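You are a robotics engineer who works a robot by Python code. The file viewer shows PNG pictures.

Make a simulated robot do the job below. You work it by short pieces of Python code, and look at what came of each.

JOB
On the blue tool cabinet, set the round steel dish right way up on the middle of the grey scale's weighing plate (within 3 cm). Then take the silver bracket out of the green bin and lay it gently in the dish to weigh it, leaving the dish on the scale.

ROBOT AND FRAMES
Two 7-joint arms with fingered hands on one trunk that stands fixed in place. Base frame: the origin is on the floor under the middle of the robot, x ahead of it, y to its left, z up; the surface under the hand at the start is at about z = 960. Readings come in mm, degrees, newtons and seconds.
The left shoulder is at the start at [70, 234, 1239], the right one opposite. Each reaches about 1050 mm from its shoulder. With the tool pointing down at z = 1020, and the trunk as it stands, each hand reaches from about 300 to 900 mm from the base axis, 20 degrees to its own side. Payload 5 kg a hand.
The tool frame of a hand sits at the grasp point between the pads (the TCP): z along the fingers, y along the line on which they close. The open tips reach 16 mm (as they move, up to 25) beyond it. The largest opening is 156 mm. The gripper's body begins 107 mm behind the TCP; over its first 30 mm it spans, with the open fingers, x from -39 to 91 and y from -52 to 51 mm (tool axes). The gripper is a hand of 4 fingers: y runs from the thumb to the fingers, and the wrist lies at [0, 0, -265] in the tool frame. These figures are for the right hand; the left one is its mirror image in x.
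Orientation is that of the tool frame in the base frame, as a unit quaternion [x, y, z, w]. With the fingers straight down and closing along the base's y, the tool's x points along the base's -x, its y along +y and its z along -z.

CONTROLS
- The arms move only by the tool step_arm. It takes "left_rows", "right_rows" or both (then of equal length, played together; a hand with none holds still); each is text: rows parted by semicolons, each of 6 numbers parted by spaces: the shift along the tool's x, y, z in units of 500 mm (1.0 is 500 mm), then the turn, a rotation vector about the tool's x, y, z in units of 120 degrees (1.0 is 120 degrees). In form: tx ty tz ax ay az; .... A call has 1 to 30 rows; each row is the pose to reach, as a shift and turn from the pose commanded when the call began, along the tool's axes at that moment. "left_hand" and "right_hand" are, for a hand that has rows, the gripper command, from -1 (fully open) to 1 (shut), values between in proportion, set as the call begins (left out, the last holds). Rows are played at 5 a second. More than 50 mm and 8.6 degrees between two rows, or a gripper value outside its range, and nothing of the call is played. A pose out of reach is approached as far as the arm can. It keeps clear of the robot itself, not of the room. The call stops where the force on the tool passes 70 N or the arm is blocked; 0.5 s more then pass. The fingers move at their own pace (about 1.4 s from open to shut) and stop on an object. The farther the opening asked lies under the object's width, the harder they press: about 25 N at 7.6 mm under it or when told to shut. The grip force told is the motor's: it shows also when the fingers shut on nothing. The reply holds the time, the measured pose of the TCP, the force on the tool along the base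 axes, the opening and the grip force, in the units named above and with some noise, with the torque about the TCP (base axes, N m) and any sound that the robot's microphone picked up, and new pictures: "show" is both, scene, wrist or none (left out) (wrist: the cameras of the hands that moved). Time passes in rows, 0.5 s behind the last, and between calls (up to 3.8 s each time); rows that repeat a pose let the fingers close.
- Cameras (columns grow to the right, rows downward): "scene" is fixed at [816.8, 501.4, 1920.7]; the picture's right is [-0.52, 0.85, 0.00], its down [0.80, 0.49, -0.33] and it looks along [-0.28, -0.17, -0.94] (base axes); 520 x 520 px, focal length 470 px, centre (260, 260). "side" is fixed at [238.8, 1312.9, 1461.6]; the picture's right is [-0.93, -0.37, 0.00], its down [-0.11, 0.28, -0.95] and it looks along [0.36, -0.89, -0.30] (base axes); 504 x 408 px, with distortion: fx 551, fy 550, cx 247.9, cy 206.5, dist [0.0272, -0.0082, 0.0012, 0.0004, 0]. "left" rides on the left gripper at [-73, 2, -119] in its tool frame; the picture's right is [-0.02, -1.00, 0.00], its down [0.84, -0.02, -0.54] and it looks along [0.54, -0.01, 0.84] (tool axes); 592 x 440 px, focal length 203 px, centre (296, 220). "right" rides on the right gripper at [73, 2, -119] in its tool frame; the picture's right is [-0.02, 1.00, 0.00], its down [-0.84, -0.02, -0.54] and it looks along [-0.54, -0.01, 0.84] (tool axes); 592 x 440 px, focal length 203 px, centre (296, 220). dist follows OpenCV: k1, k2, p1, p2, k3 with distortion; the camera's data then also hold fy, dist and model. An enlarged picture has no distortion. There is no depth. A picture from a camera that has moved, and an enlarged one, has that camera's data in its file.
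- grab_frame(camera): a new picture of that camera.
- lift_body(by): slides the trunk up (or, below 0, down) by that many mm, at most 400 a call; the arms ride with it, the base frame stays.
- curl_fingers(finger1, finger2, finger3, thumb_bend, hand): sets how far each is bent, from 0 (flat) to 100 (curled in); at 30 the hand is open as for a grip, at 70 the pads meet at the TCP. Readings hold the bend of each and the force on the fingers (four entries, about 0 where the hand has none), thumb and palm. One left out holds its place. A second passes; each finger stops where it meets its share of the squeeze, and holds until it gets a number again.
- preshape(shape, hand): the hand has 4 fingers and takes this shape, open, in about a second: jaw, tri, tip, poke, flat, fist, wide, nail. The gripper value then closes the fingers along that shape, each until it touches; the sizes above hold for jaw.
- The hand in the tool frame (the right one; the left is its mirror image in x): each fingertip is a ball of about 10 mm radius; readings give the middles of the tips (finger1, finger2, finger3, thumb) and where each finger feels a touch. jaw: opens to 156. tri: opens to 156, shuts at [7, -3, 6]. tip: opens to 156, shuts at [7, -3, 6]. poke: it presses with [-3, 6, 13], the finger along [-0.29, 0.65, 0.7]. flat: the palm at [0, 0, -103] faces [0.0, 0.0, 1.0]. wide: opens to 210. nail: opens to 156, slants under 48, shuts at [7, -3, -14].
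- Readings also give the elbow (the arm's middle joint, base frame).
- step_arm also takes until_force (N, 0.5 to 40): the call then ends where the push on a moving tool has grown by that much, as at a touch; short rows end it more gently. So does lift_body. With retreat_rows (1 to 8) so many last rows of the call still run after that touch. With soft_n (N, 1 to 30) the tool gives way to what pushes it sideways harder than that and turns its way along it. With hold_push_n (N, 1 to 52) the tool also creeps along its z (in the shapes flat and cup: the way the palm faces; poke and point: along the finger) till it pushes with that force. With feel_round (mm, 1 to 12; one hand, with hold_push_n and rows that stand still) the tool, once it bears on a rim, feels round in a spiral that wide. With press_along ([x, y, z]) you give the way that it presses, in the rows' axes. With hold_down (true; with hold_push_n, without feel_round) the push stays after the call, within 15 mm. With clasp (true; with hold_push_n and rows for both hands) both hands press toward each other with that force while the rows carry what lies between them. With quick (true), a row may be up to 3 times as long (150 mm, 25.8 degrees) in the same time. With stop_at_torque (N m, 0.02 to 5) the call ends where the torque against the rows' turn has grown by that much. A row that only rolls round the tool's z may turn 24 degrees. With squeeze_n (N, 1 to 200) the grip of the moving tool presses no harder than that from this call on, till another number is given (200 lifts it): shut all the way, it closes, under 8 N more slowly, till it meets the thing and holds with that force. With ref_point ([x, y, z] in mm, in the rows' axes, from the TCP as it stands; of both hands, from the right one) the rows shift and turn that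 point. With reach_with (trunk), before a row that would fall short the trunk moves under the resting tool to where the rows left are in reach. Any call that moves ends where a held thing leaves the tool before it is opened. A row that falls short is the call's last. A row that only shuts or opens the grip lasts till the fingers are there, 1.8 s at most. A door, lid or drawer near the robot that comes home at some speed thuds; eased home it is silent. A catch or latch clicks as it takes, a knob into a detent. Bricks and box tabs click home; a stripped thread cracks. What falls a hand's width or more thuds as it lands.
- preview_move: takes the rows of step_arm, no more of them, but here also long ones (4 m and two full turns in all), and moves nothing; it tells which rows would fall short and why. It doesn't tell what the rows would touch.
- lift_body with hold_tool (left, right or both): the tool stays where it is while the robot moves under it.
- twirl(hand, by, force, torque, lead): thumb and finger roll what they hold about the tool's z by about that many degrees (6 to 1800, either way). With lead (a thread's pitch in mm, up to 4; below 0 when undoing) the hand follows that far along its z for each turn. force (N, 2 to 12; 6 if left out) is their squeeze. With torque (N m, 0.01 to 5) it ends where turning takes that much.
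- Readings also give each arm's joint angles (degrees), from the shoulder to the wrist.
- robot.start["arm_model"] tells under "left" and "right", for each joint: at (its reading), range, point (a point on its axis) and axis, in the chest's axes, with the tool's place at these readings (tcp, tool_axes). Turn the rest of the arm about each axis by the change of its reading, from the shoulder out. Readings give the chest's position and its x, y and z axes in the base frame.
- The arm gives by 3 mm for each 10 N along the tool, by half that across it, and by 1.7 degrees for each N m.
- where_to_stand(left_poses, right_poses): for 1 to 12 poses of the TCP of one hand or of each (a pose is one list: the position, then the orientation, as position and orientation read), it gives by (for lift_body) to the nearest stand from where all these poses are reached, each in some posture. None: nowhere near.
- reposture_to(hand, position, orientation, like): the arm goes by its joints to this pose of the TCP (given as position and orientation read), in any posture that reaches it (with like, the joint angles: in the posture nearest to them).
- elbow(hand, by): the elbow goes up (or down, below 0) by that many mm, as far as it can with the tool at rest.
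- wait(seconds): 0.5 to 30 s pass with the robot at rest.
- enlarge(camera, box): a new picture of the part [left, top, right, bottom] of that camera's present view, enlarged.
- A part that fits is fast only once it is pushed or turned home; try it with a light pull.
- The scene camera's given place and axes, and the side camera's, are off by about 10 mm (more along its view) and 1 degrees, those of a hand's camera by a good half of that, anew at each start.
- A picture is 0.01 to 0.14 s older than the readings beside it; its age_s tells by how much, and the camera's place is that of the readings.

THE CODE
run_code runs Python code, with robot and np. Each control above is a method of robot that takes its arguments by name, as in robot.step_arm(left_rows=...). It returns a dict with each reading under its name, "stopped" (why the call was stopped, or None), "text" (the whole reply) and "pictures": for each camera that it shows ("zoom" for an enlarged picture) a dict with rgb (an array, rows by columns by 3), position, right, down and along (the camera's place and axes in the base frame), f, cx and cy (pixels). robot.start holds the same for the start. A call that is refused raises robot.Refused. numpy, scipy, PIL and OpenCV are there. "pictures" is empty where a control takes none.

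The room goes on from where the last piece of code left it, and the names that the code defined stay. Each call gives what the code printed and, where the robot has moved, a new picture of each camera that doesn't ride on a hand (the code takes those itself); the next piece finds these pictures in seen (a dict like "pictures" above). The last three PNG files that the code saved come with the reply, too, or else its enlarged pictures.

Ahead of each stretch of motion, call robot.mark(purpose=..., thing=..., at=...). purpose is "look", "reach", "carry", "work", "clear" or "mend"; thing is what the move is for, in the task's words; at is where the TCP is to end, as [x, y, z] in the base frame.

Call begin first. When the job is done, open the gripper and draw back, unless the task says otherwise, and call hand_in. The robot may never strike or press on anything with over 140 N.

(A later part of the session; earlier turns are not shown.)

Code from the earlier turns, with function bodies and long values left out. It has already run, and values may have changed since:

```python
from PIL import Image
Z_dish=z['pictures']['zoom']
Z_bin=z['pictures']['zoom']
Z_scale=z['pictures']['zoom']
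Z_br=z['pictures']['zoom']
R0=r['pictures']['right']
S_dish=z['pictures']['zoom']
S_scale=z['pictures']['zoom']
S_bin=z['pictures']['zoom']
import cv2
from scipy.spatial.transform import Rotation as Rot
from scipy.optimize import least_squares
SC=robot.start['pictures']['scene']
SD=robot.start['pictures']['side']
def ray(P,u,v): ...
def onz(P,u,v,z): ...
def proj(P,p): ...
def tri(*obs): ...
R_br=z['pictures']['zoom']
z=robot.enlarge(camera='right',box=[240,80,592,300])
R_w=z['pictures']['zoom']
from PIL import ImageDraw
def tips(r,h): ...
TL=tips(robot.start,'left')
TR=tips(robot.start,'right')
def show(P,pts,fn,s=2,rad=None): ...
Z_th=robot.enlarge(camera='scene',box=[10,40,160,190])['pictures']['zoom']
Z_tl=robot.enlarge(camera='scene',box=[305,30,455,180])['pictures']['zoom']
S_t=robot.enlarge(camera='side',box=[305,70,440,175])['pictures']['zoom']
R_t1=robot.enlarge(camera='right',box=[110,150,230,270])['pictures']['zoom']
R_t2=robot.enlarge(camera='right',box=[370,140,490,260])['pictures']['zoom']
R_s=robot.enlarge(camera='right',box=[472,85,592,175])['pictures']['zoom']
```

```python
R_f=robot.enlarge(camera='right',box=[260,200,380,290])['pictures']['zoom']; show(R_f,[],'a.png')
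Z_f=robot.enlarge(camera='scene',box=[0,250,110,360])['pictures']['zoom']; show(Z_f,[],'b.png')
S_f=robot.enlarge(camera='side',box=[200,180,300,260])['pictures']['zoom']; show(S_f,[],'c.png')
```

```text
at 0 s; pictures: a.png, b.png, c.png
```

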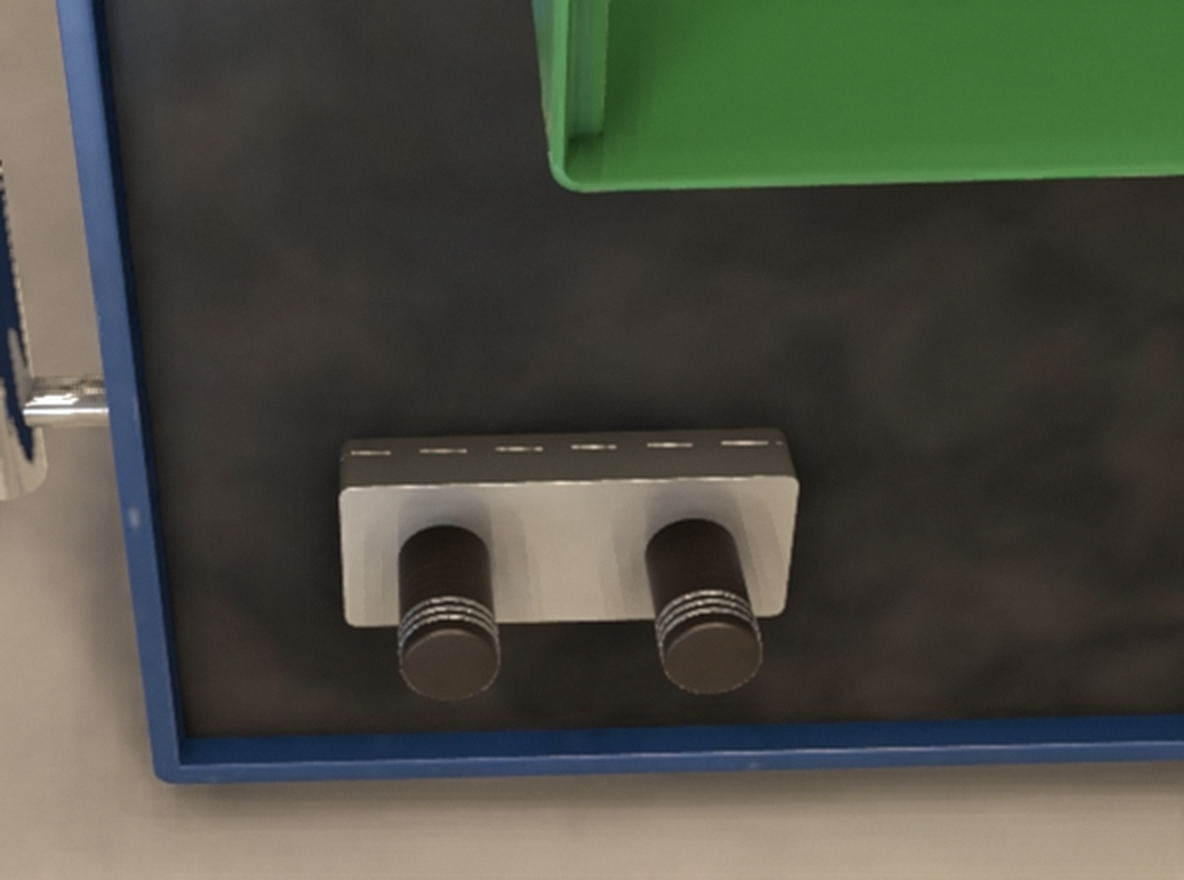

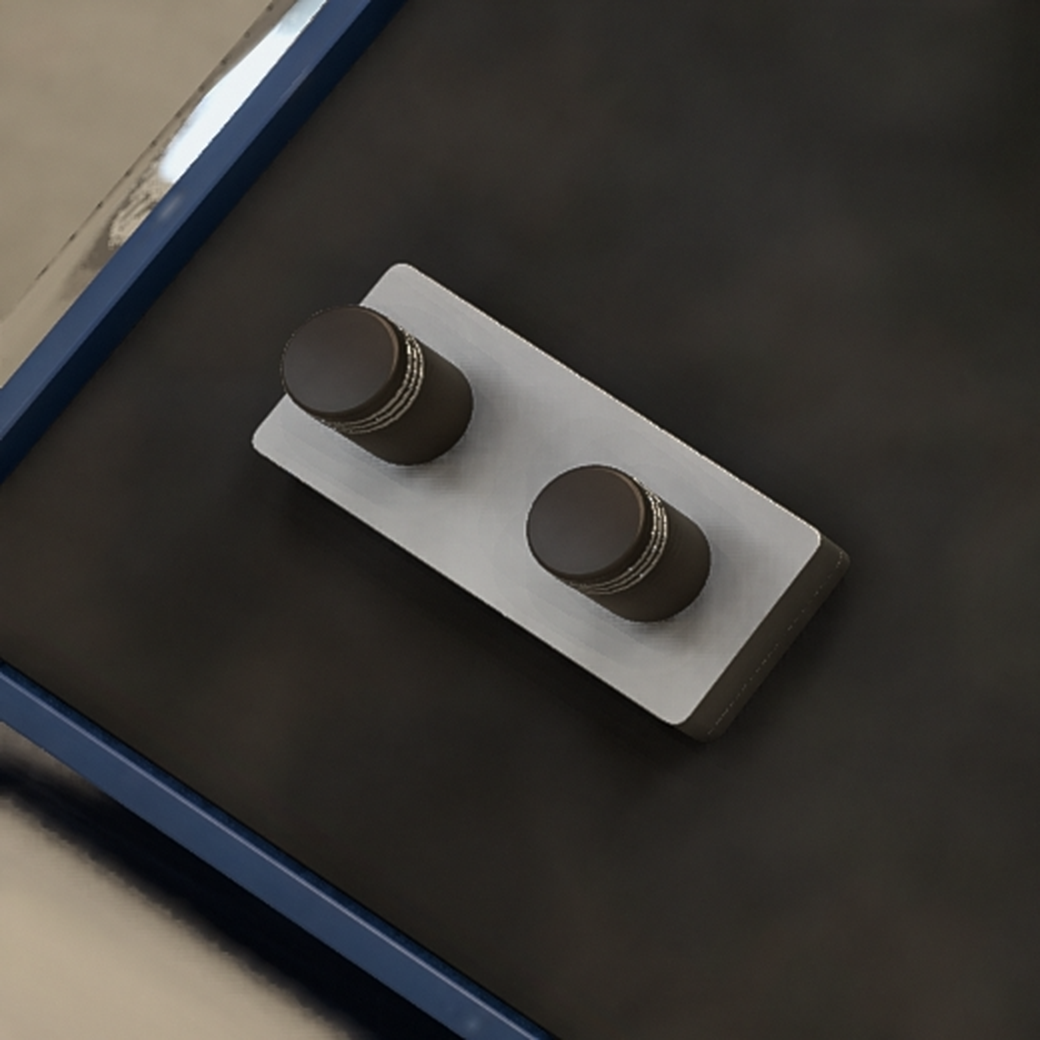

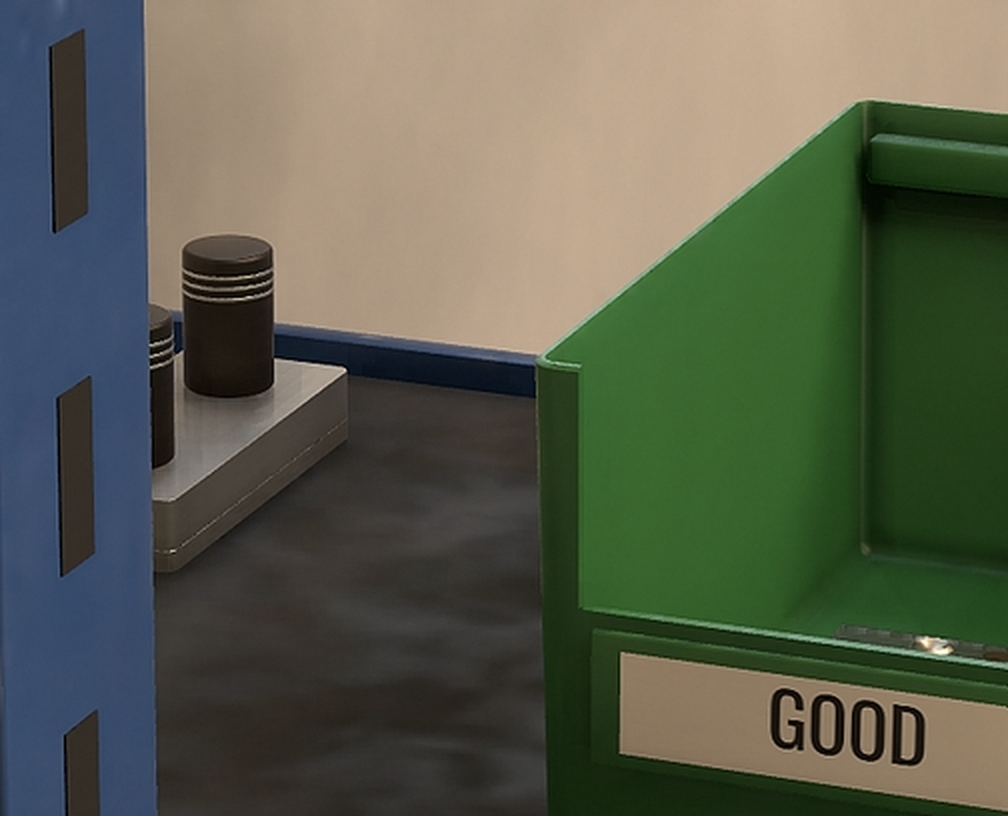

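```python
def nomtips(r,h):
    R=Rot.from_quat(r[h+'_orientation']).as_matrix(); s=1 if h=='right' else -1
    return np.array(r[h+'_position'])+np.array([[22*s,88,6],[-22*s,88,6],[-22*s,-88,6],[22*s,-88,6]])@R.T
TLn=nomtips(robot.start,'left');TRn=nomtips(robot.start,'right')
def corr(P,c):
    # c: shift (camera axes, mm) and rotation (camera axes, deg)
    B=np.array([P['right'],P['down'],P['along']],float).T
    U,_,Vt=np.linalg.svd(B);B=U@Vt
    B2=B@Rot.from_rotvec(np.radians(c[3:])).as_matrix()
    Q=dict(P);Q['position']=np.array(P['position'])+B@c[:3];Q['right'],Q['down'],Q['along']=B2.T
    return Q
h=lambda P,u,v:(P,u/2,v/2)
known=[('sc',h(Z_th,869,513),TRn[0],1),('sc',h(Z_th,760,642),TRn[1],1),('sc',h(Z_th,199,326),TRn[2],1),('sc',h(Z_th,316,207),TRn[3],1),
('sc',h(Z_tl,793,841),TLn[0],1),('sc',h(Z_tl,110,497),TLn[3],1),
('sd',h(S_t,567,640),TLn[0],1),('sd',h(S_t,801,657),TLn[1],1),('sd',h(S_t,877,510),TLn[2],1),('sd',h(S_t,679,500),TLn[3],1),('sd',h(S_t,250,467),TRn[0],1),('sd',h(S_t,110,460),TRn[1],1),('sd',h(S_t,358,393),TRn[3],1),
('r',h(R_t1,448,238),TRn[3],.7),('r',h(R_t1,630,642),TRn[2],.7),('r',h(R_t2,572,240),TRn[0],.7),('r',h(R_t2,428,667),TRn[1],.7)]
feats={
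'T':[('sc',(Z_scale,259,93)),('sd',(S_scale,418,176)),('r',h(R_s,545,390))],
'd1':[('sc',(Z_scale,303,98)),('sd',(S_scale,426,199)),('r',h(R_s,717,313))],
'd2':[('sc',(Z_scale,391,149)),('sd',(S_scale,393,245)),('r',h(R_s,1057,301))],
'd3':[('sc',(Z_scale,372,181)),('sd',(S_scale,353,238)),('r',h(R_s,965,445))],
'd4':[('sc',(Z_scale,284,131)),('sd',(S_scale,388,193)),('r',h(R_s,636,456))],
'peg1':[('sc',h(Z_f,339,359)),('sd',h(S_f,227,249)),('r',h(R_f,449,665))],
'peg2':[('sc',h(Z_f,585,520)),('r',h(R_f,712,658))],
'fx1':[('sc',h(Z_f,401,264)),('sd',h(S_f,346,369)),('r',h(R_f,342,490))],
'fx2':[('sc',h(Z_f,819,537)),('sd',h(S_f,170,500)),('r',h(R_f,797,478))],
'fx3':[('sc',h(Z_f,680,723)),('r',h(R_f,783,613))],
'fx4':[('sc',h(Z_f,252,441)),('r',h(R_f,348,625))],
'hole':[('sc',h(Z_br,475,443)),('r',(R_br,304,244))],
'bin_pm':[('sc',(Z_bin,24,217)),('sd',h(S_f,864,101)),('r',h(R_f,563,183))],
'bin_mp':[('sc',(Z_bin,470,214)),('sd',(S_bin,311,160)),('r',h(R_s,268,318))],
'bin_mp2':[('sc',(Z_bin,463,224)),('sd',(S_bin,293,159)),('r',h(R_s,246,408))],
'bin_pp':[('sc',(Z_bin,339,405)),('sd',h(S_f,543,361))],
'bin_mm':[('sc',(Z_bin,166,43)),('sd',(S_bin,397,57)),('r',(R0,631/2,233/2))],
'cab_mm':[('sc',h(Z_th,758,776)),('sd',(S_bin,456,178)),('r',(R0,508/2,199/2))],
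'cab_mp':[('sc',(SC,376,298)),('sd',(S_scale,404,372))],
}
names=list(feats); ci={'sc':0,'sd':1,'r':2}
def rayres(P,u,v,p):
    o,d=ray(P,u,v); q=p-o; return q-(q@d)*d
def res(x):
    C=x[:18].reshape(3,6); X=x[18:].reshape(-1,3); out=[]
    for k,(P,u,v),p,s in known: out+=list(rayres(corr(P,C[ci[k]]),u,v,p)/s)
    for n,p in zip(names,X):
        for k,(P,u,v) in feats[n]: out+=list(rayres(corr(P,C[ci[k]]),u,v,p)/0.7)
    out+=list((C/np.array([[7,7,12,.7,.7,.7],[7,7,12,.7,.7,.7],[4,4,6,.5,.5,.5]])).ravel())
    return np.array(out)
x0=np.r_[np.zeros(18),np.concatenate([tri(*[o for k,o in feats[n]])[0] for n in names])]
sol=least_squares(res,x0,loss='soft_l1')
C=sol.x[:18].reshape(3,6); X=sol.x[18:].reshape(-1,3)
print(np.round(C,2).tolist())
for n,p in zip(names,X): print(n,p,[round(float(np.linalg.norm(rayres(corr(P,C[ci[k]]),u,v,p))),1) for k,(P,u,v) in feats[n]])
print([round(float(np.linalg.norm(rayres(corr(P,C[ci[k]]),u,v,p))),1) for k,(P,u,v),p,s in known])
```

```text
[[-7.8, 15.91, -9.6, 0.5, 0.77, -0.38], [-5.41, 0.06, -3.84, 0.06, 0.4, 0.22], [4.11, 0.81, 4.37, -0.14, -0.11, 0.54]]
T [532.6 394.7 982. ] [0.1, 0.4, 0.3]
d1 [520.5 419.1 980.6] [0.2, 0.4, 0.3]
d2 [520.5 480.1 980.4] [0.4, 0.3, 0.4]
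d3 [544.4 480.4 980.4] [0.4, 0.1, 0.4]
d4 [544.5 419.7 980.3] [0.4, 0.5, 0.2]
peg1 [ 836.6   -3.3 1020.9] [0.3, 0.3, 0.3]
peg2 [ 836.4   62.9 1021.4] [0.1, 0.1]
fx1 [812.7 -29.2 981.1] [0.2, 0.1, 0.2]
fx2 [812.4  89.2 982. ] [0.5, 0.2, 0.5]
fx3 [860.3  89.9 982.8] [0.1, 0.1]
fx4 [860.9 -29.2 982.2] [0.2, 0.2]
hole [578.5 130.  986.9] [0.3, 0.3]
bin_pm [ 650.6   15.4 1085.7] [0.7, 0.4, 0.6]
bin_mp [ 505.1  244.  1085.9] [0.4, 0.3, 1.0]
bin_mp2 [ 514.8  245.4 1087. ] [1.4, 1.4, 0.4]
bin_pp [ 649.5  246.8 1087. ] [0.0, 0.0]
bin_mm [ 505.1   10.9 1082.7] [2.1, 1.9, 9.3]
cab_mm [478.9 -87.4 969.4] [0.6, 0.1, 0.5]
cab_mp [477.7 586.4 971.5] [0.5, 0.5]
[0.5, 0.3, 0.1, 0.7, 0.3, 0.8, 0.5, 0.7, 0.2, 0.7, 1.2, 0.9, 0.7, 0.2, 0.7, 0.5, 0.8]
at 0 s; pictures: none, as the robot has not moved
```

```python
cs=lambda P:corr(P,C[0]); cd=lambda P:corr(P,C[1]); cr=lambda P:corr(P,C[2])
# dish rim
rim_sc=[(270,78),(79,268),(439,255),(250,450),(130,143),(395,137),(385,391),(117,391)]
rim_sd=[(60,222),(262,141),(240,280),(120,166),(380,158),(130,269),(360,261),(424,200)]
def circ_res(x,obs):
    out=[]
    th=np.linspace(0,2*np.pi,3000); pts=np.c_[x[0]+x[3]*np.cos(th),x[1]+x[3]*np.sin(th),np.full_like(th,x[2])]
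    for P,l in obs:
        q=proj(P,pts)
        for uv in l: out.append(np.min(np.linalg.norm(q-uv,axis=1)))
    return np.array(out)
s=least_squares(circ_res,[840,400,1000,85],args=([(cs(Z_dish),rim_sc),(cd(S_dish),rim_sd)],),diff_step=1e-4);print('rim',s.x,s.fun); rim=s.x
fl_sc=[(270,114),(122,275),(416,255),(255,420),(165,383),(390,355)]
fl_sd=[(255,214),(150,233),(350,224),(110,255)]
s=least_squares(circ_res,[840,400,965,70],args=([(cs(Z_dish),fl_sc),(cd(S_dish),fl_sd)],),diff_step=1e-4);print('floor',s.x,s.fun); flo=s.x
# scale outline
for uv in [(219,68),(60,318),(68,358),(270,483),(308,471),(464,204),(456,167),(260,54)]: print(uv,onz(cs(Z_scale),*uv,980))
# bracket
for n,a,b in [('top--',(587,223),(296,109)),('top-+',(668,272),(350,108)),('top+-',(280,628),(263,364)),('top++',(366,677),(306,364)),
   ('w1',(177,450),(137,293)),('w2',(328,250),(148,172)),('w3',(815,538),(442,158)),('w4',(668,745),(416,282)),('w5',(478,762),(330,337)),('w6',(760,375),(383,102)),('w7',(517,235),(230,106)),('w8',(228,612),(197,342)),('riv1',(534,364),(314,192)),('riv2',(415,523),(295,292))]:
    print(n,tri((cs(Z_br),a[0]/2,a[1]/2),(cr(R_br),*b)))
for uv in [(647,470),(530,627),(460,360),(343,514),(690,345),(412,712)]: print('gusset',onz(cs(Z_br),uv[0]/2,uv[1]/2,966))
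for uv in [(238,181),(224,277),(350,177),(331,273)]: print('gusset r',onz(cr(R_br),*uv,966))
print('bin bottom',tri((cs(Z_bin),356,462),(cd(S_bin),78,324)))
print('bin floor corner',tri((cs(Z_bin),205,143),(cr(R0),646/2,250/2)))
print('fixture bottom',tri((cs(Z_f),850/2,562/2),(cd(S_f),170/2,572/2),(cr(R_f),783/2,430/2)))
print('cab far', onz(cs(SC),262,505,970),onz(cr(R_f),163/2,780/2,970))
```

```text
rim [ 853.2  347.3 1003.8   75. ] [0.  0.9 0.2 0.4 1.1 1.7 1.4 1.7 2.  1.8 1.  2.2 0.3 3.  5.4 0.6]
floor [853.  347.9 975.2  63.5] [0.9 0.5 2.2 1.1 0.5 2.4 0.1 0.6 0.4 0.3]
(219, 68) [531.  365.3 980. ]
(60, 318) [712.1 366.6 980. ]
(68, 358) [729.1 383.2 980. ]
(270, 483) [728. 518. 980.]
(308, 471) [711.  532.9 980. ]
(464, 204) [527.1 534.4 980. ]
(456, 167) [509.4 519.4 980. ]
(260, 54) [509.8 382.1 980. ]
top-- (array([537.5, 121.5, 984.1]), array([0.2, 0.2]))
top-+ (array([537.7, 137.7, 984.8]), array([0., 0.]))
top+- (array([619.6, 123. , 986.7]), array([0.8, 0.8]))
top++ (array([619.7, 138.4, 986.3]), array([0.1, 0.1]))
w1 (array([599.4,  82.4, 967. ]), array([0.1, 0.1]))
w2 (array([558.4,  82.1, 967.5]), array([0.3, 0.3]))
w3 (array([557.8, 177.6, 967.4]), array([0.4, 0.4]))
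w4 (array([599. , 178.3, 967.5]), array([0.7, 0.7]))
w5 (array([617.7, 153.5, 965.9]), array([0.3, 0.3]))
w6 (array([539.5, 154.3, 968.4]), array([0.2, 0.2]))
w7 (array([539.4, 106.2, 966.6]), array([0.1, 0.1]))
w8 (array([617.8, 105.8, 966.8]), array([0., 0.]))
riv1 (array([562.3, 130.1, 987. ]), array([0.5, 0.5]))
riv2 (array([594.4, 129.9, 986.6]), array([0.3, 0.3]))
gusset [562.3 147.5 966. ]
gusset [594.3 147.4 966. ]
gusset [562.4 111.  966. ]
gusset [594.2 110.9 966. ]
gusset [540.6 140.7 966. ]
gusset [616. 140. 966.]
gusset r [562.9 112.4 966. ]
gusset r [595.  112.3 966. ]
gusset r [562.8 149.4 966. ]
gusset r [594.8 149.2 966. ]
bin bottom (array([648. , 240.1, 961. ]), array([0.2, 0.2]))
bin floor corner (array([519.5,  30.7, 991.4]), array([0., 0.]))
fixture bottom (array([812.8,  89.4, 962.1]), array([0.3, 0.2, 0.2]))
cab far [935.  586.2 970. ] [936.3 -87.7 970. ]
at 0 s; pictures: none, as the robot has not moved
```

```python
def onx(P,u,v,x):
    o,d=ray(P,u,v); return o+d*(x-o[0])/d[0]
p0=np.array(robot.start['right_position'])
for n,uv in [('PIP',(590,463)),('DIP',(689,596))]:
    q=onx(cs(Z_th),uv[0]/2,uv[1]/2,p0[0]+22+12); print(n,q-p0)
print('f1 PIP',tri((cs(Z_th),710/2,330/2),(cr(R_t2),1065/2,530/2))[0]-p0)
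print('f1 PIP r',onx(cr(R_t2),1065/2,530/2,p0[0]-34)-p0,'DIP',onx(cr(R_t2),778/2,238/2,p0[0]-34)-p0)
print('shelf foot',onz(cs(SC),360,398,0),onz(cs(SC),310,497,0),'wall foot',onz(cs(SC),285,490,0), onz(cr(R0),400/2,355/2,0))
print('sill',onx(cr(R0),648/2,731/2,950),onx(cd(SD),215,135,950),onx(cd(SD),320,88,950))
S_d2=robot.enlarge(camera='side',box=[112,232,192,296])['pictures']['zoom']
im=(255*(S_d2['rgb']/255.)**0.5).astype(np.uint8); Image.fromarray(im).resize((1008,816),Image.LANCZOS).save('a.png')
th=np.linspace(0,2*np.pi,60)
circ=lambda c,r,z:np.c_[c[0]+r*np.cos(th),c[1]+r*np.sin(th),np.full_like(th,z)]
Q=cd(S_d2);Q['rgb']=im
show(Q,np.r_[circ(rim,75,rim[2]),circ(rim,63,974),circ(rim,40,961)],'b.png')

def Rdown(tilt=0,yaw=0):
    # fingers down, leaning forward (+x) by tilt, turned about z by yaw
    return Rot.from_euler('z',yaw,degrees=True)*Rot.from_euler('y',-tilt,degrees=True)*Rot.from_quat([0,1,0,0])
cmd={s:(np.array(robot.start[s+'_position']),Rot.from_quat(robot.start[s+'_orientation'])) for s in('left','right')}
def rows(hand,poses,frm=None):
    p0,R0_=frm or cmd[hand]; out=[]
    for p,R in poses:
        t=R0_.inv().apply(np.array(p)-p0)/500; a=np.degrees((R0_.inv()*R).as_rotvec())/120
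        out.append(' '.join('%.5f'%v for v in np.r_[t,a]))
    return '; '.join(out)
Rg=Rdown(8); print(Rg.as_matrix().round(2).tolist())
pv=robot.preview_move(left_rows=rows('left',[([843,347.5,1060],Rg),([853,347.5,993],Rg),([850,347.5,1050],Rg),([625,450,1050],Rg),([625,450,1012],Rg),([620,450,1130],Rg),([578.5,130,1130],Rdown(-3)),([578.5,130,984],Rdown(-3)),([578.5,130,1130],Rdown(-3)),([625,450,1100],Rdown(-3)),([625,450,1013],Rdown(-3))]))
print(pv['text'])
```

```text
PIP [34.  73.8 64.6]
DIP [34.  87.6 26.5]
f1 PIP [-22.5  70.8  54.4]
f1 PIP r [-34.   69.6  60.2] DIP [-34.   80.5  24.5]
shelf foot [510.4 801.1   0. ] [920.  806.5   0. ] wall foot [948.3 716.    0. ] [ 977.6 -706.9   -0. ]
sill [ 950.    27.7 1187. ] [ 950.  -207.8 1172.1] [  950.  -1494.6  1206.3]
[[-0.99, 0.0, 0.14], [0.0, 1.0, 0.0], [-0.14, 0.0, -0.99]]
left hand would fall short: row 1, 2, 3 (row 1: joint 1, 2 at its end (1 is at the shoulder); short by 29.0 mm and 0.0 degrees; another posture of the arm reaches the last pose; with reach_with the robot looks for a place from which the rows are in reach)
left fingertips at the last pose, as now bent (base frame): [[647.0, 539.0, 1005.0], [603.0, 538.0, 1007.0], [603.0, 362.0, 1007.0], [647.0, 363.0, 1005.0]]
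at 0 s; pictures: scene, side, a.png, b.png
```

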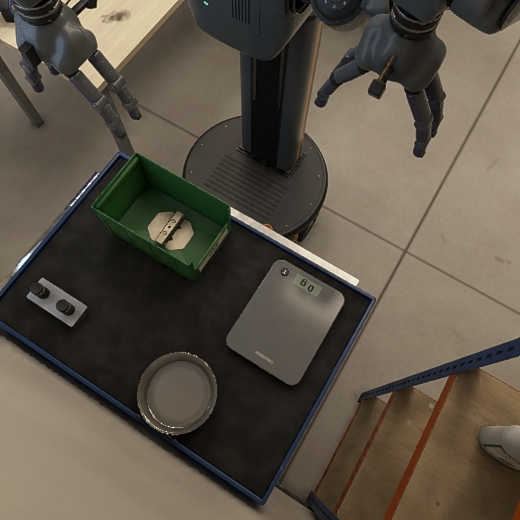

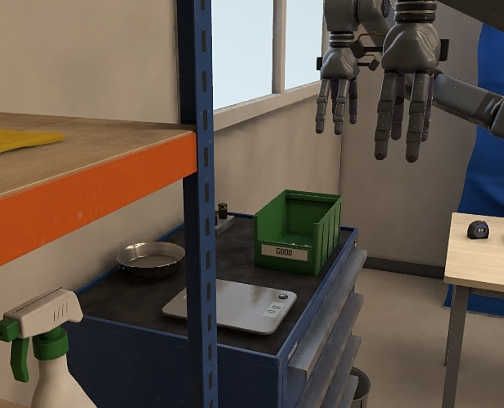

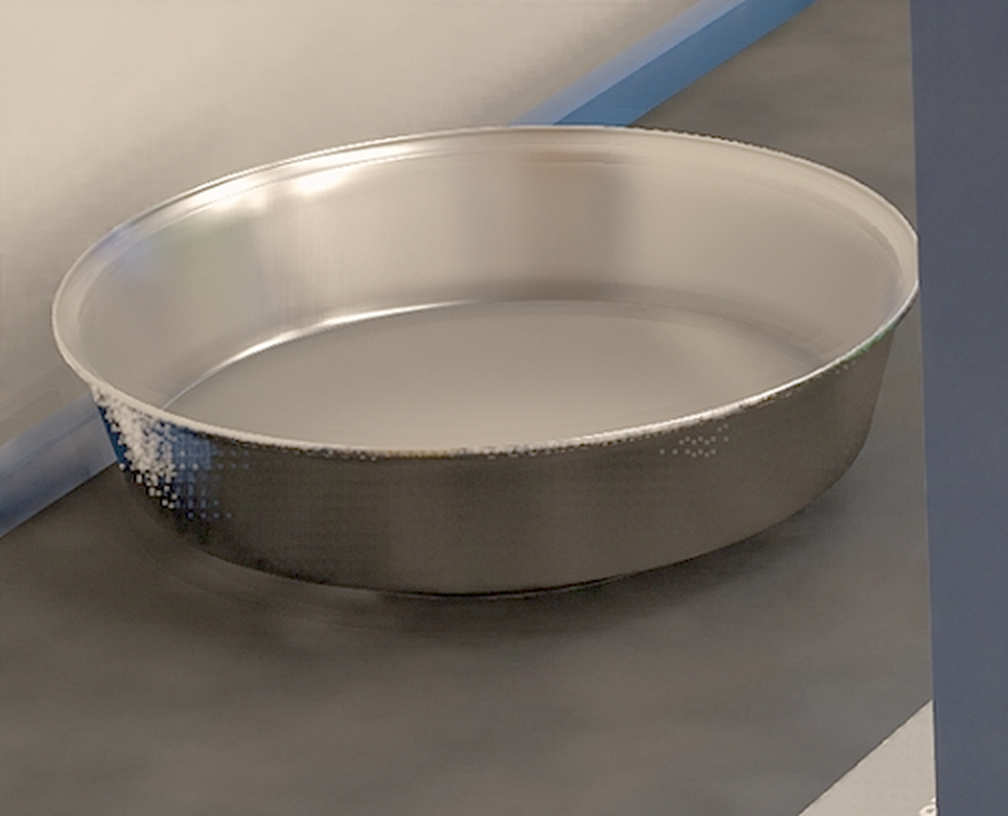

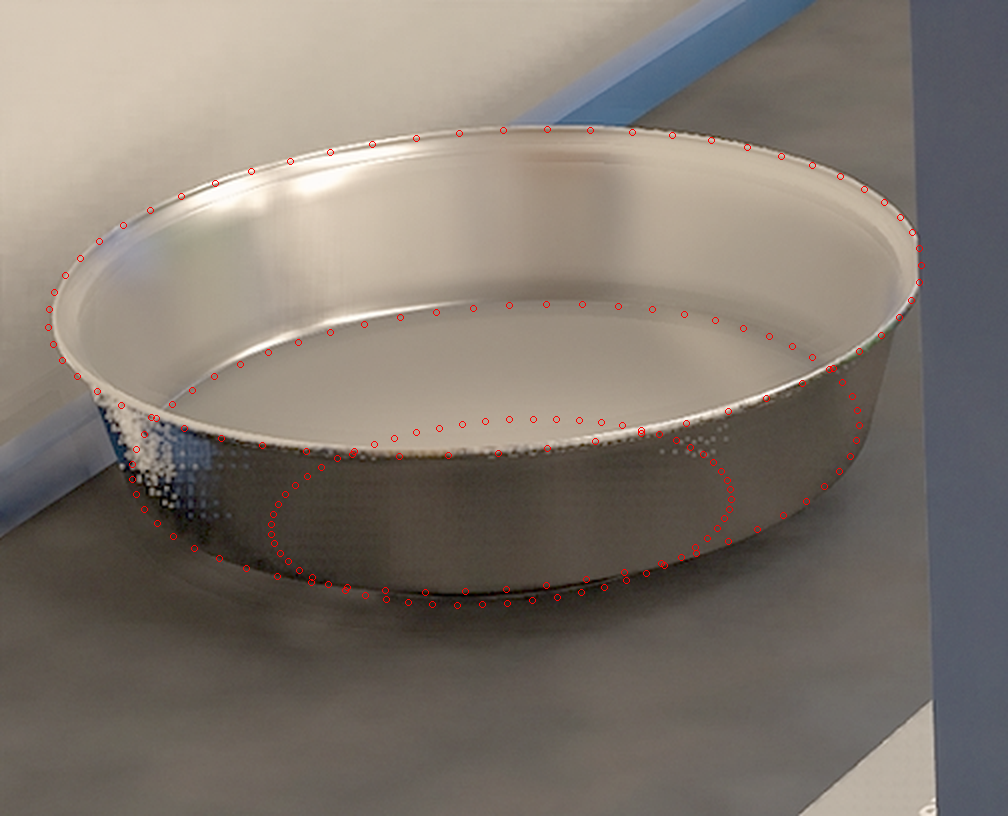

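```python
AM=robot.start['arm_model']
def fk(hand,q,chest=(0.5,0.5,1239.2)):
    m=AM[hand]; R=np.eye(3); t=np.zeros(3); pts=[]
    for i in range(7):
        a=np.array(m['axis'][i]);a=a/np.linalg.norm(a);p=np.array(m['point'][i])
        pts.append(R@p+t+chest)
        Ri=Rot.from_rotvec(a*np.radians(q[i]-m['at'][i])).as_matrix()
        t=t+R@(p-Ri@p); R=R@Ri
    return R@np.array(m['tcp'])+t+chest, Rot.from_matrix(R@np.array(m['tool_axes']).T), np.array(pts)
def ik(hand,p,R,q0,w=0.02,chest=(0.5,0.5,1239.2)):
    rg=np.array(AM[hand]['range'])
    def f(q):
        pp,RR,_=fk(hand,q,chest); return np.r_[pp-p,np.degrees((RR*R.inv()).as_rotvec())*5,w*(q-q0)]
    s=least_squares(f,np.clip(q0,rg[:,0]+1,rg[:,1]-1),bounds=(rg[:,0],rg[:,1]))
    return s.x,np.linalg.norm(s.fun[:6])
qL=np.array(robot.start['left_joint angles'])
rng=np.random.default_rng(0); rg=np.array(AM['left']['range'])
for p,R in [([843,347.5,1060],Rg),([625,450,1012],Rg),([578.5,130,1130],Rdown(-3))]:
    print(p)
    for i in range(10):
        q,e=ik('left',np.array(p),R,rng.uniform(rg[:,0],rg[:,1])*0.7)
        if e<2: print('  ',q,'elbow',fk('left',q)[2][3])
for name,ps in [('low first',[([450,420,1120],Rdown(3)),([843,347.5,1060],Rg)]),
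                ('tilt first',[([500,400,1200],Rdown(20)),([843,347.5,1060],Rg)]),
                ('low2',[([400,420,1060],Rdown(3)),([843,347.5,1060],Rg)]),
                ('tilt15',[([835,347.5,1060],Rdown(15)),([853,347.5,993],Rdown(15))]),
                ('fine',[(np.array([330,420,1303])+(np.array([843,347.5,1060])-[330,420,1303])*s,Rdown(8*s)) for s in np.linspace(0,1,16)[1:]])]:
    print(name,robot.preview_move(left_rows=rows('left',ps))['text'])
```

```text
[843, 347.5, 1060]
   [  74.6   18.4   -8.9   39.1 -164.   105.5  -99.1] elbow [ 402.1  340.  1181.7]
   [ 91.1 -13.   71.9  32.1 -72.4 -92.9  72.5] elbow [ 419.6  185.3 1256.2]
   [ 91.1 -13.   71.9  32.1 -72.4 -92.9  72.5] elbow [ 419.6  185.3 1256.1]
   [ 86.8 -11.6  57.3  33.1 -58.4 -96.4  73.6] elbow [ 420.6  190.1 1237.5]
   [  89.    30.   -65.4   32.2 -111.1   93.8  -90.2] elbow [ 389.9  383.6 1247.2]
   [  92.8   30.8  -78.3   31.7 -100.    91.   -89.6] elbow [ 388.   386.1 1261.8]
   [ 101.3   30.6 -106.1   31.8  -76.2   84.9  -89.7] elbow [ 384.6  385.4 1292.9]
[625, 450, 1012]
   [ 42.   69.4 -30.9 107.9  75.2 -99.6 117.8] elbow [ 184.5  556.9 1154.6]
   [ 66.   76.8 -59.6 108.2  83.1 -91.3 119.4] elbow [ 175.4  569.6 1210.7]
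   [  30.6   50.    -9.5  106.7   57.1 -115.   110.8] elbow [ 215.6  499.5 1057.8]
   [  30.6   50.    -9.5  106.7   57.  -115.   110.8] elbow [ 215.6  499.5 1057.8]
   [ 92.6  78.6 -89.  108.2  87.7 -86.3 119.7] elbow [ 172.2  571.8 1244.5]
   [  57.6   73.1  -46.1   88.6 -101.    94.3  -79.3] elbow [ 187.8  563.3 1191.8]
[578.5, 130, 1130]
   [  83.9   42.2  -62.1  109.8   96.9 -115.   158.6] elbow [ 350.3  448.3 1224.6]
   [  83.9   42.2  -62.1  109.8   96.9 -115.   158.6] elbow [ 350.3  448.3 1224.6]
   [  83.8   42.2  -62.1  109.8   96.9 -115.   158.6] elbow [ 350.3  448.3 1224.6]
   [ 84.9  40.7 -63.7  90.  -91.7 115.  -41.4] elbow [ 356.1  440.8 1228.7]
   [-66.  134.3  84.4 109.2 112.4 -96.9 153.9] elbow [ 317.4  462.4 1345.9]
low first left hand would fall short: row 2 (row 2: joint 1, 2 at its end (1 is at the shoulder); short by 26.0 mm and 0.0 degrees; another posture of the arm reaches the last pose; with reach_with the robot looks for a place from which the rows are in reach)
left fingertips at the last pose, as now bent (base frame): [[866.0, 436.0, 1056.0], [822.0, 436.0, 1050.0], [823.0, 260.0, 1050.0], [866.0, 260.0, 1056.0]]
tilt first left hand would fall short: row 2 (row 2: joint 1, 2 at its end (1 is at the shoulder); short by 23.0 mm and 1.0 degrees; another posture of the arm reaches the last pose; with reach_with the robot looks for a place from which the rows are in reach)
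left fingertips at the last pose, as now bent (base frame): [[866.0, 436.0, 1056.0], [822.0, 436.0, 1050.0], [823.0, 260.0, 1050.0], [866.0, 260.0, 1056.0]]
low2 every row is in reach
left fingertips at the last pose, as now bent (base frame): [[866.0, 436.0, 1056.0], [822.0, 436.0, 1050.0], [823.0, 260.0, 1050.0], [866.0, 260.0, 1056.0]]
tilt15 left hand would fall short: row 2 (row 2: joint 1, 2 at its end (1 is at the shoulder); short by 24.0 mm and 0.0 degrees; another posture of the arm reaches the last pose; with reach_with the robot looks for a place from which the rows are in reach)
left fingertips at the last pose, as now bent (base frame): [[876.0, 436.0, 992.0], [833.0, 436.0, 980.0], [834.0, 260.0, 981.0], [876.0, 260.0, 992.0]]
fine left hand would fall short: row 15 (row 15: joint 1, 2 at its end (1 is at the shoulder); short by 27.0 mm and 0.0 degrees; another posture of the arm reaches the last pose; with reach_with the robot looks for a place from which the rows are in reach)
left fingertips at the last pose, as now bent (base frame): [[866.0, 436.0, 1056.0], [822.0, 436.0, 1050.0], [823.0, 260.0, 1050.0], [866.0, 260.0, 1056.0]]
at 0 s; pictures: scene, side
```

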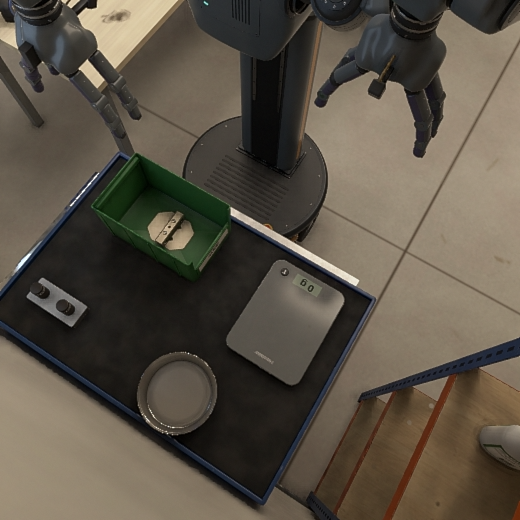

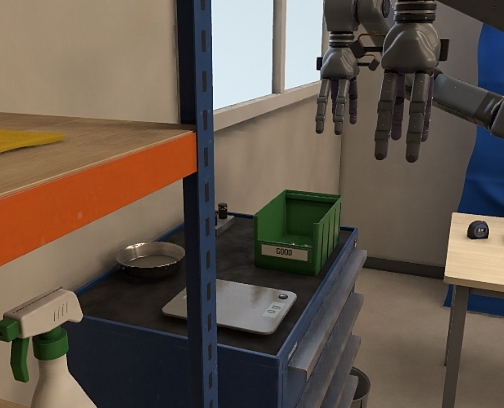

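```python
from scipy.spatial.transform import Slerp
from math import comb
def bez(ctrl,n=400):
    ctrl=np.array(ctrl,float);k=len(ctrl)-1;s=np.linspace(0,1,n)[:,None]
    return sum(comb(k,i)*s**i*(1-s)**(k-i)*ctrl[i] for i in range(k+1))
def ease(n,a=0.25,b=0.3):
    t=np.linspace(0,1,2001); v=np.minimum(1,np.minimum(t/a if a else 1+0*t,(1-t)/b if b else 1+0*t)); v=np.sin(v*np.pi/2)
    s=np.cumsum(v);s=(s-s[0])/(s[-1]-s[0]); return np.interp(np.arange(1,n+1)/n,t,s)
def path(curve,Ra,Rb,n,a=0.25,b=0.3,rot=(0,1)):
    L=np.r_[0,np.cumsum(np.linalg.norm(np.diff(curve,axis=0),axis=1))]; s=ease(n,a,b)
    P=np.stack([np.interp(s*L[-1],L,curve[:,i]) for i in range(3)],1)
    sl=Slerp([0,1],Rot.concatenate([Ra,Rb])); u=np.clip((s-rot[0])/(rot[1]-rot[0]),0,1)
    return [(p,sl(x)) for p,x in zip(P,u)]
def maxstep(hand,ps): return max(np.linalg.norm(b[0]-a[0]) for a,b in zip([cmd[hand]]+ps[:-1],ps))
Rg=Rdown(10)
pre=np.array([845,347.5,1050])
for c1,c2 in [([340,420,1050],[450,410,1075]),([350,420,1080],[560,390,1075]),([330,420,1020],[420,420,1075]),([330,400,1060],[480,380,1090])]:
    cv=bez([cmd['left'][0],c1,c2,[800,350,1085],pre]); ps=path(cv,cmd['left'][1],Rg,19)
    print(c1,c2,round(maxstep('left',ps)),robot.preview_move(left_rows=rows('left',ps+[([854.5,347.5,995],Rg),([850,347.5,1050],Rg),([626,450,1050],Rg),([626,450,1014],Rg),([615,450,1130],Rg),([578.5,130,1130],Rdown(-3)),([578.5,130,984],Rdown(-3)),([578.5,130,1130],Rdown(-3)),([625,450,1100],Rdown(-3)),([625,450,1013],Rdown(-3))]))['text'].split('\n')[0])
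    print(np.array([p for p,_ in ps])[::2])
qe,_=ik('left',pre,Rg,np.array([89,30,-65,32,-111,94,-90.]))
print(qe)
for s in np.linspace(0,1,9):
    p,R,pts=fk('left',qL+(qe-qL)*s); print(p,pts[3],R.as_matrix()[:,2].round(2).tolist())
```

```text
[340, 420, 1050] [450, 410, 1075] 43 every row is in reach
[[ 330.3  420.4 1296.2]
 [ 335.3  420.  1244. ]
 [ 360.8  417.3 1165.8]
 [ 424.9  409.  1109.7]
 [ 507.6  397.1 1086.8]
 [ 593.1  384.3 1077.8]
 [ 678.9  371.3 1073.1]
 [ 762.   358.6 1067.7]
 [ 823.7  349.8 1058.6]
 [ 845.   347.5 1050. ]]
[350, 420, 1080] [560, 390, 1075] 42 every row is in reach
[[ 330.7  420.4 1296.5]
 [ 340.9  419.5 1247.2]
 [ 379.3  414.6 1178.4]
 [ 445.3  405.3 1129.1]
 [ 523.   393.9 1101.4]
 [ 604.2  381.7 1086.4]
 [ 686.2  369.3 1077.4]
 [ 765.9  357.5 1069.8]
 [ 824.9  349.5 1059.2]
 [ 845.   347.5 1050. ]]
[330, 420, 1020] [420, 420, 1075] 45 every row is in reach
[[ 330.   420.4 1296. ]
 [ 332.1  420.3 1242.1]
 [ 350.1  418.9 1159.3]
 [ 411.7  412.  1098. ]
 [ 497.6  400.3 1078. ]
 [ 585.8  387.1 1072.7]
 [ 674.1  373.3 1070.7]
 [ 759.5  359.7 1067. ]
 [ 823.   350.1 1058.6]
 [ 845.   347.5 1050. ]]
[330, 400, 1060] [480, 380, 1090] 43 every row is in reach
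[[ 330.   419.8 1296.3]
 [ 334.1  414.9 1244.9]
 [ 362.4  404.8 1169.6]
 [ 429.   392.2 1118.5]
 [ 510.9  381.  1096. ]
 [ 595.5  371.2 1085.3]
 [ 680.7  362.3 1078.3]
 [ 763.1  354.4 1070.3]
 [ 824.1  349.  1059.2]
 [ 845.   347.5 1050. ]]
[  87.    32.2  -64.9   36.5 -111.    91.6  -88.5]
[ 330.4  420.7 1302.6] [ -24.5  547.4 1370.7] [0.0, -0.0, -1.0]
[ 396.2  463.7 1289.1] [  14.8  572.6 1321.6] [0.12, -0.13, -0.98]
[ 467.1  495.  1260.3] [  64.4  584.6 1278.3] [0.19, -0.24, -0.95]
[ 541.8  508.  1219.8] [ 121.2  583.1 1243.8] [0.22, -0.3, -0.93]
[ 616.7  499.9 1173.3] [ 181.7  568.3 1220. ] [0.23, -0.33, -0.92]
[ 687.2  473.  1127.5] [ 242.   540.7 1208.1] [0.21, -0.31, -0.93]
[ 749.5  433.4 1088.1] [ 298.1  501.7 1207.9] [0.18, -0.25, -0.95]
[ 801.9  389.  1060.5] [ 346.4  452.8 1218.2] [0.17, -0.15, -0.97]
[ 845.   347.5 1050. ] [ 383.9  396.1 1237.1] [0.17, -0.0, -0.98]
at 0 s; pictures: scene, side
```

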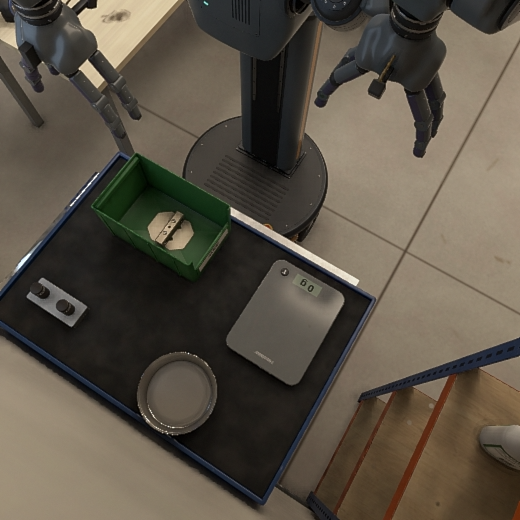

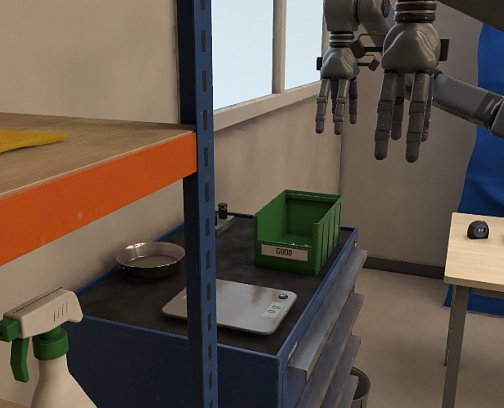

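```python
last={}
def brief(r,hands=('left',)):
    print('stopped:',r['stopped'],'clock',r['clock'])
    for s in hands:
        for k in ('position','orientation','contact_force','ft_torque','finger_gap','grip_force','finger forces','fingertips','joint angles','elbow'):
            if s+'_'+k in r: print(' ',s,k,r[s+'_'+k])
def go(left=None,right=None,**kw):
    global last
    a={}
    if left is not None: a['left_rows']=rows('left',left)
    if right is not None: a['right_rows']=rows('right',right)
    r=robot.step_arm(**a,**kw); last=r
    for s,ps in(('left',left),('right',right)):
        if ps is None: continue
        if r['stopped']: cmd[s]=(np.array(r[s+'_position']),Rot.from_quat(r[s+'_orientation']))
        else: cmd[s]=(np.array(ps[-1][0],float),ps[-1][1])
    return r
cv=bez([cmd['left'][0],[345,420,1060],[480,405,1075],[800,350,1085],pre]); ps=path(cv,cmd['left'][1],Rg,19)
robot.mark(purpose='reach',thing='round steel dish',at=[854.5,347.5,995])
r=go(left=ps,show='wrist'); print(r['text'])
L1=r['pictures']['left']; r1=r
show(L1,circ(rim,75,rim[2]),'a.png')
Z1=robot.enlarge(camera='scene',box=[80,300,260,480])['pictures']['zoom']; show(cs(Z1),nomtips(r,'left'),'b.png',rad=10)
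S1=robot.enlarge(camera='side',box=[90,170,230,295])['pictures']['zoom']; show(cd(S1),nomtips(r,'left'),'c.png',rad=10)
```

```text
clock: 4.4
left_position: [844.7, 349.0, 1048.3]
left_orientation: [-0.002, 0.996, 0.0, 0.087]
left_contact_force: [0.1, -0.6, -0.6]
left_ft_torque: [0.04, -0.04, 0.0]
left_finger_gap: 156.0
left_grip_force: 0.1
left_shape: jaw
left_bend: [30.0, 30.0, 30.0, 30.0]
left_finger forces: [0.0, 0.0, 0.0, 0.0, 0.1, 0.0]
left_fingertips: [[-22.1, 87.4, 6.1], [21.8, 87.3, 6.4], [22.6, -87.9, 5.8], [-21.8, -88.6, 5.9]]
left_joint angles: [81.8, 29.7, -48.1, 37.1, -125.6, 95.7, -90.0]
left_elbow: [388.4, 386.6, 1216.3]
right_position: [533.6, -22.7, 1259.3]
right_orientation: [-0.001, 1.0, 0.0, 0.0]
right_contact_force: [0.0, 0.3, 0.5]
right_ft_torque: [-0.01, -0.02, -0.02]
right_finger_gap: 155.9
right_grip_force: 0.1
right_shape: jaw
right_bend: [30.0, 30.0, 30.0, 30.0]
right_finger forces: [0.0, 0.0, 0.0, 0.0, 0.0, 0.1]
right_fingertips: [[21.6, 86.7, 5.9], [-21.4, 86.8, 6.1], [-21.8, -87.1, 5.8], [21.9, -86.6, 6.5]]
right_joint angles: [104.8, 29.4, -67.3, 102.9, 111.2, -115.3, -9.1]
right_elbow: [375.7, -378.6, 1332.5]
left joints allow a turn about the tool's z of: [80.0, -270.0]
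trunk travel left (down, up): [-625.0, 315.0]
chest position: [-0.3, 0.1, 1237.4]
chest axes: [[1.0, 0.0, -0.0001], [0.0, 1.0, -0.0005], [0.0001, 0.0005, 1.0]]
at 4 s; pictures: scene, side, a.png, b.png, c.png
```

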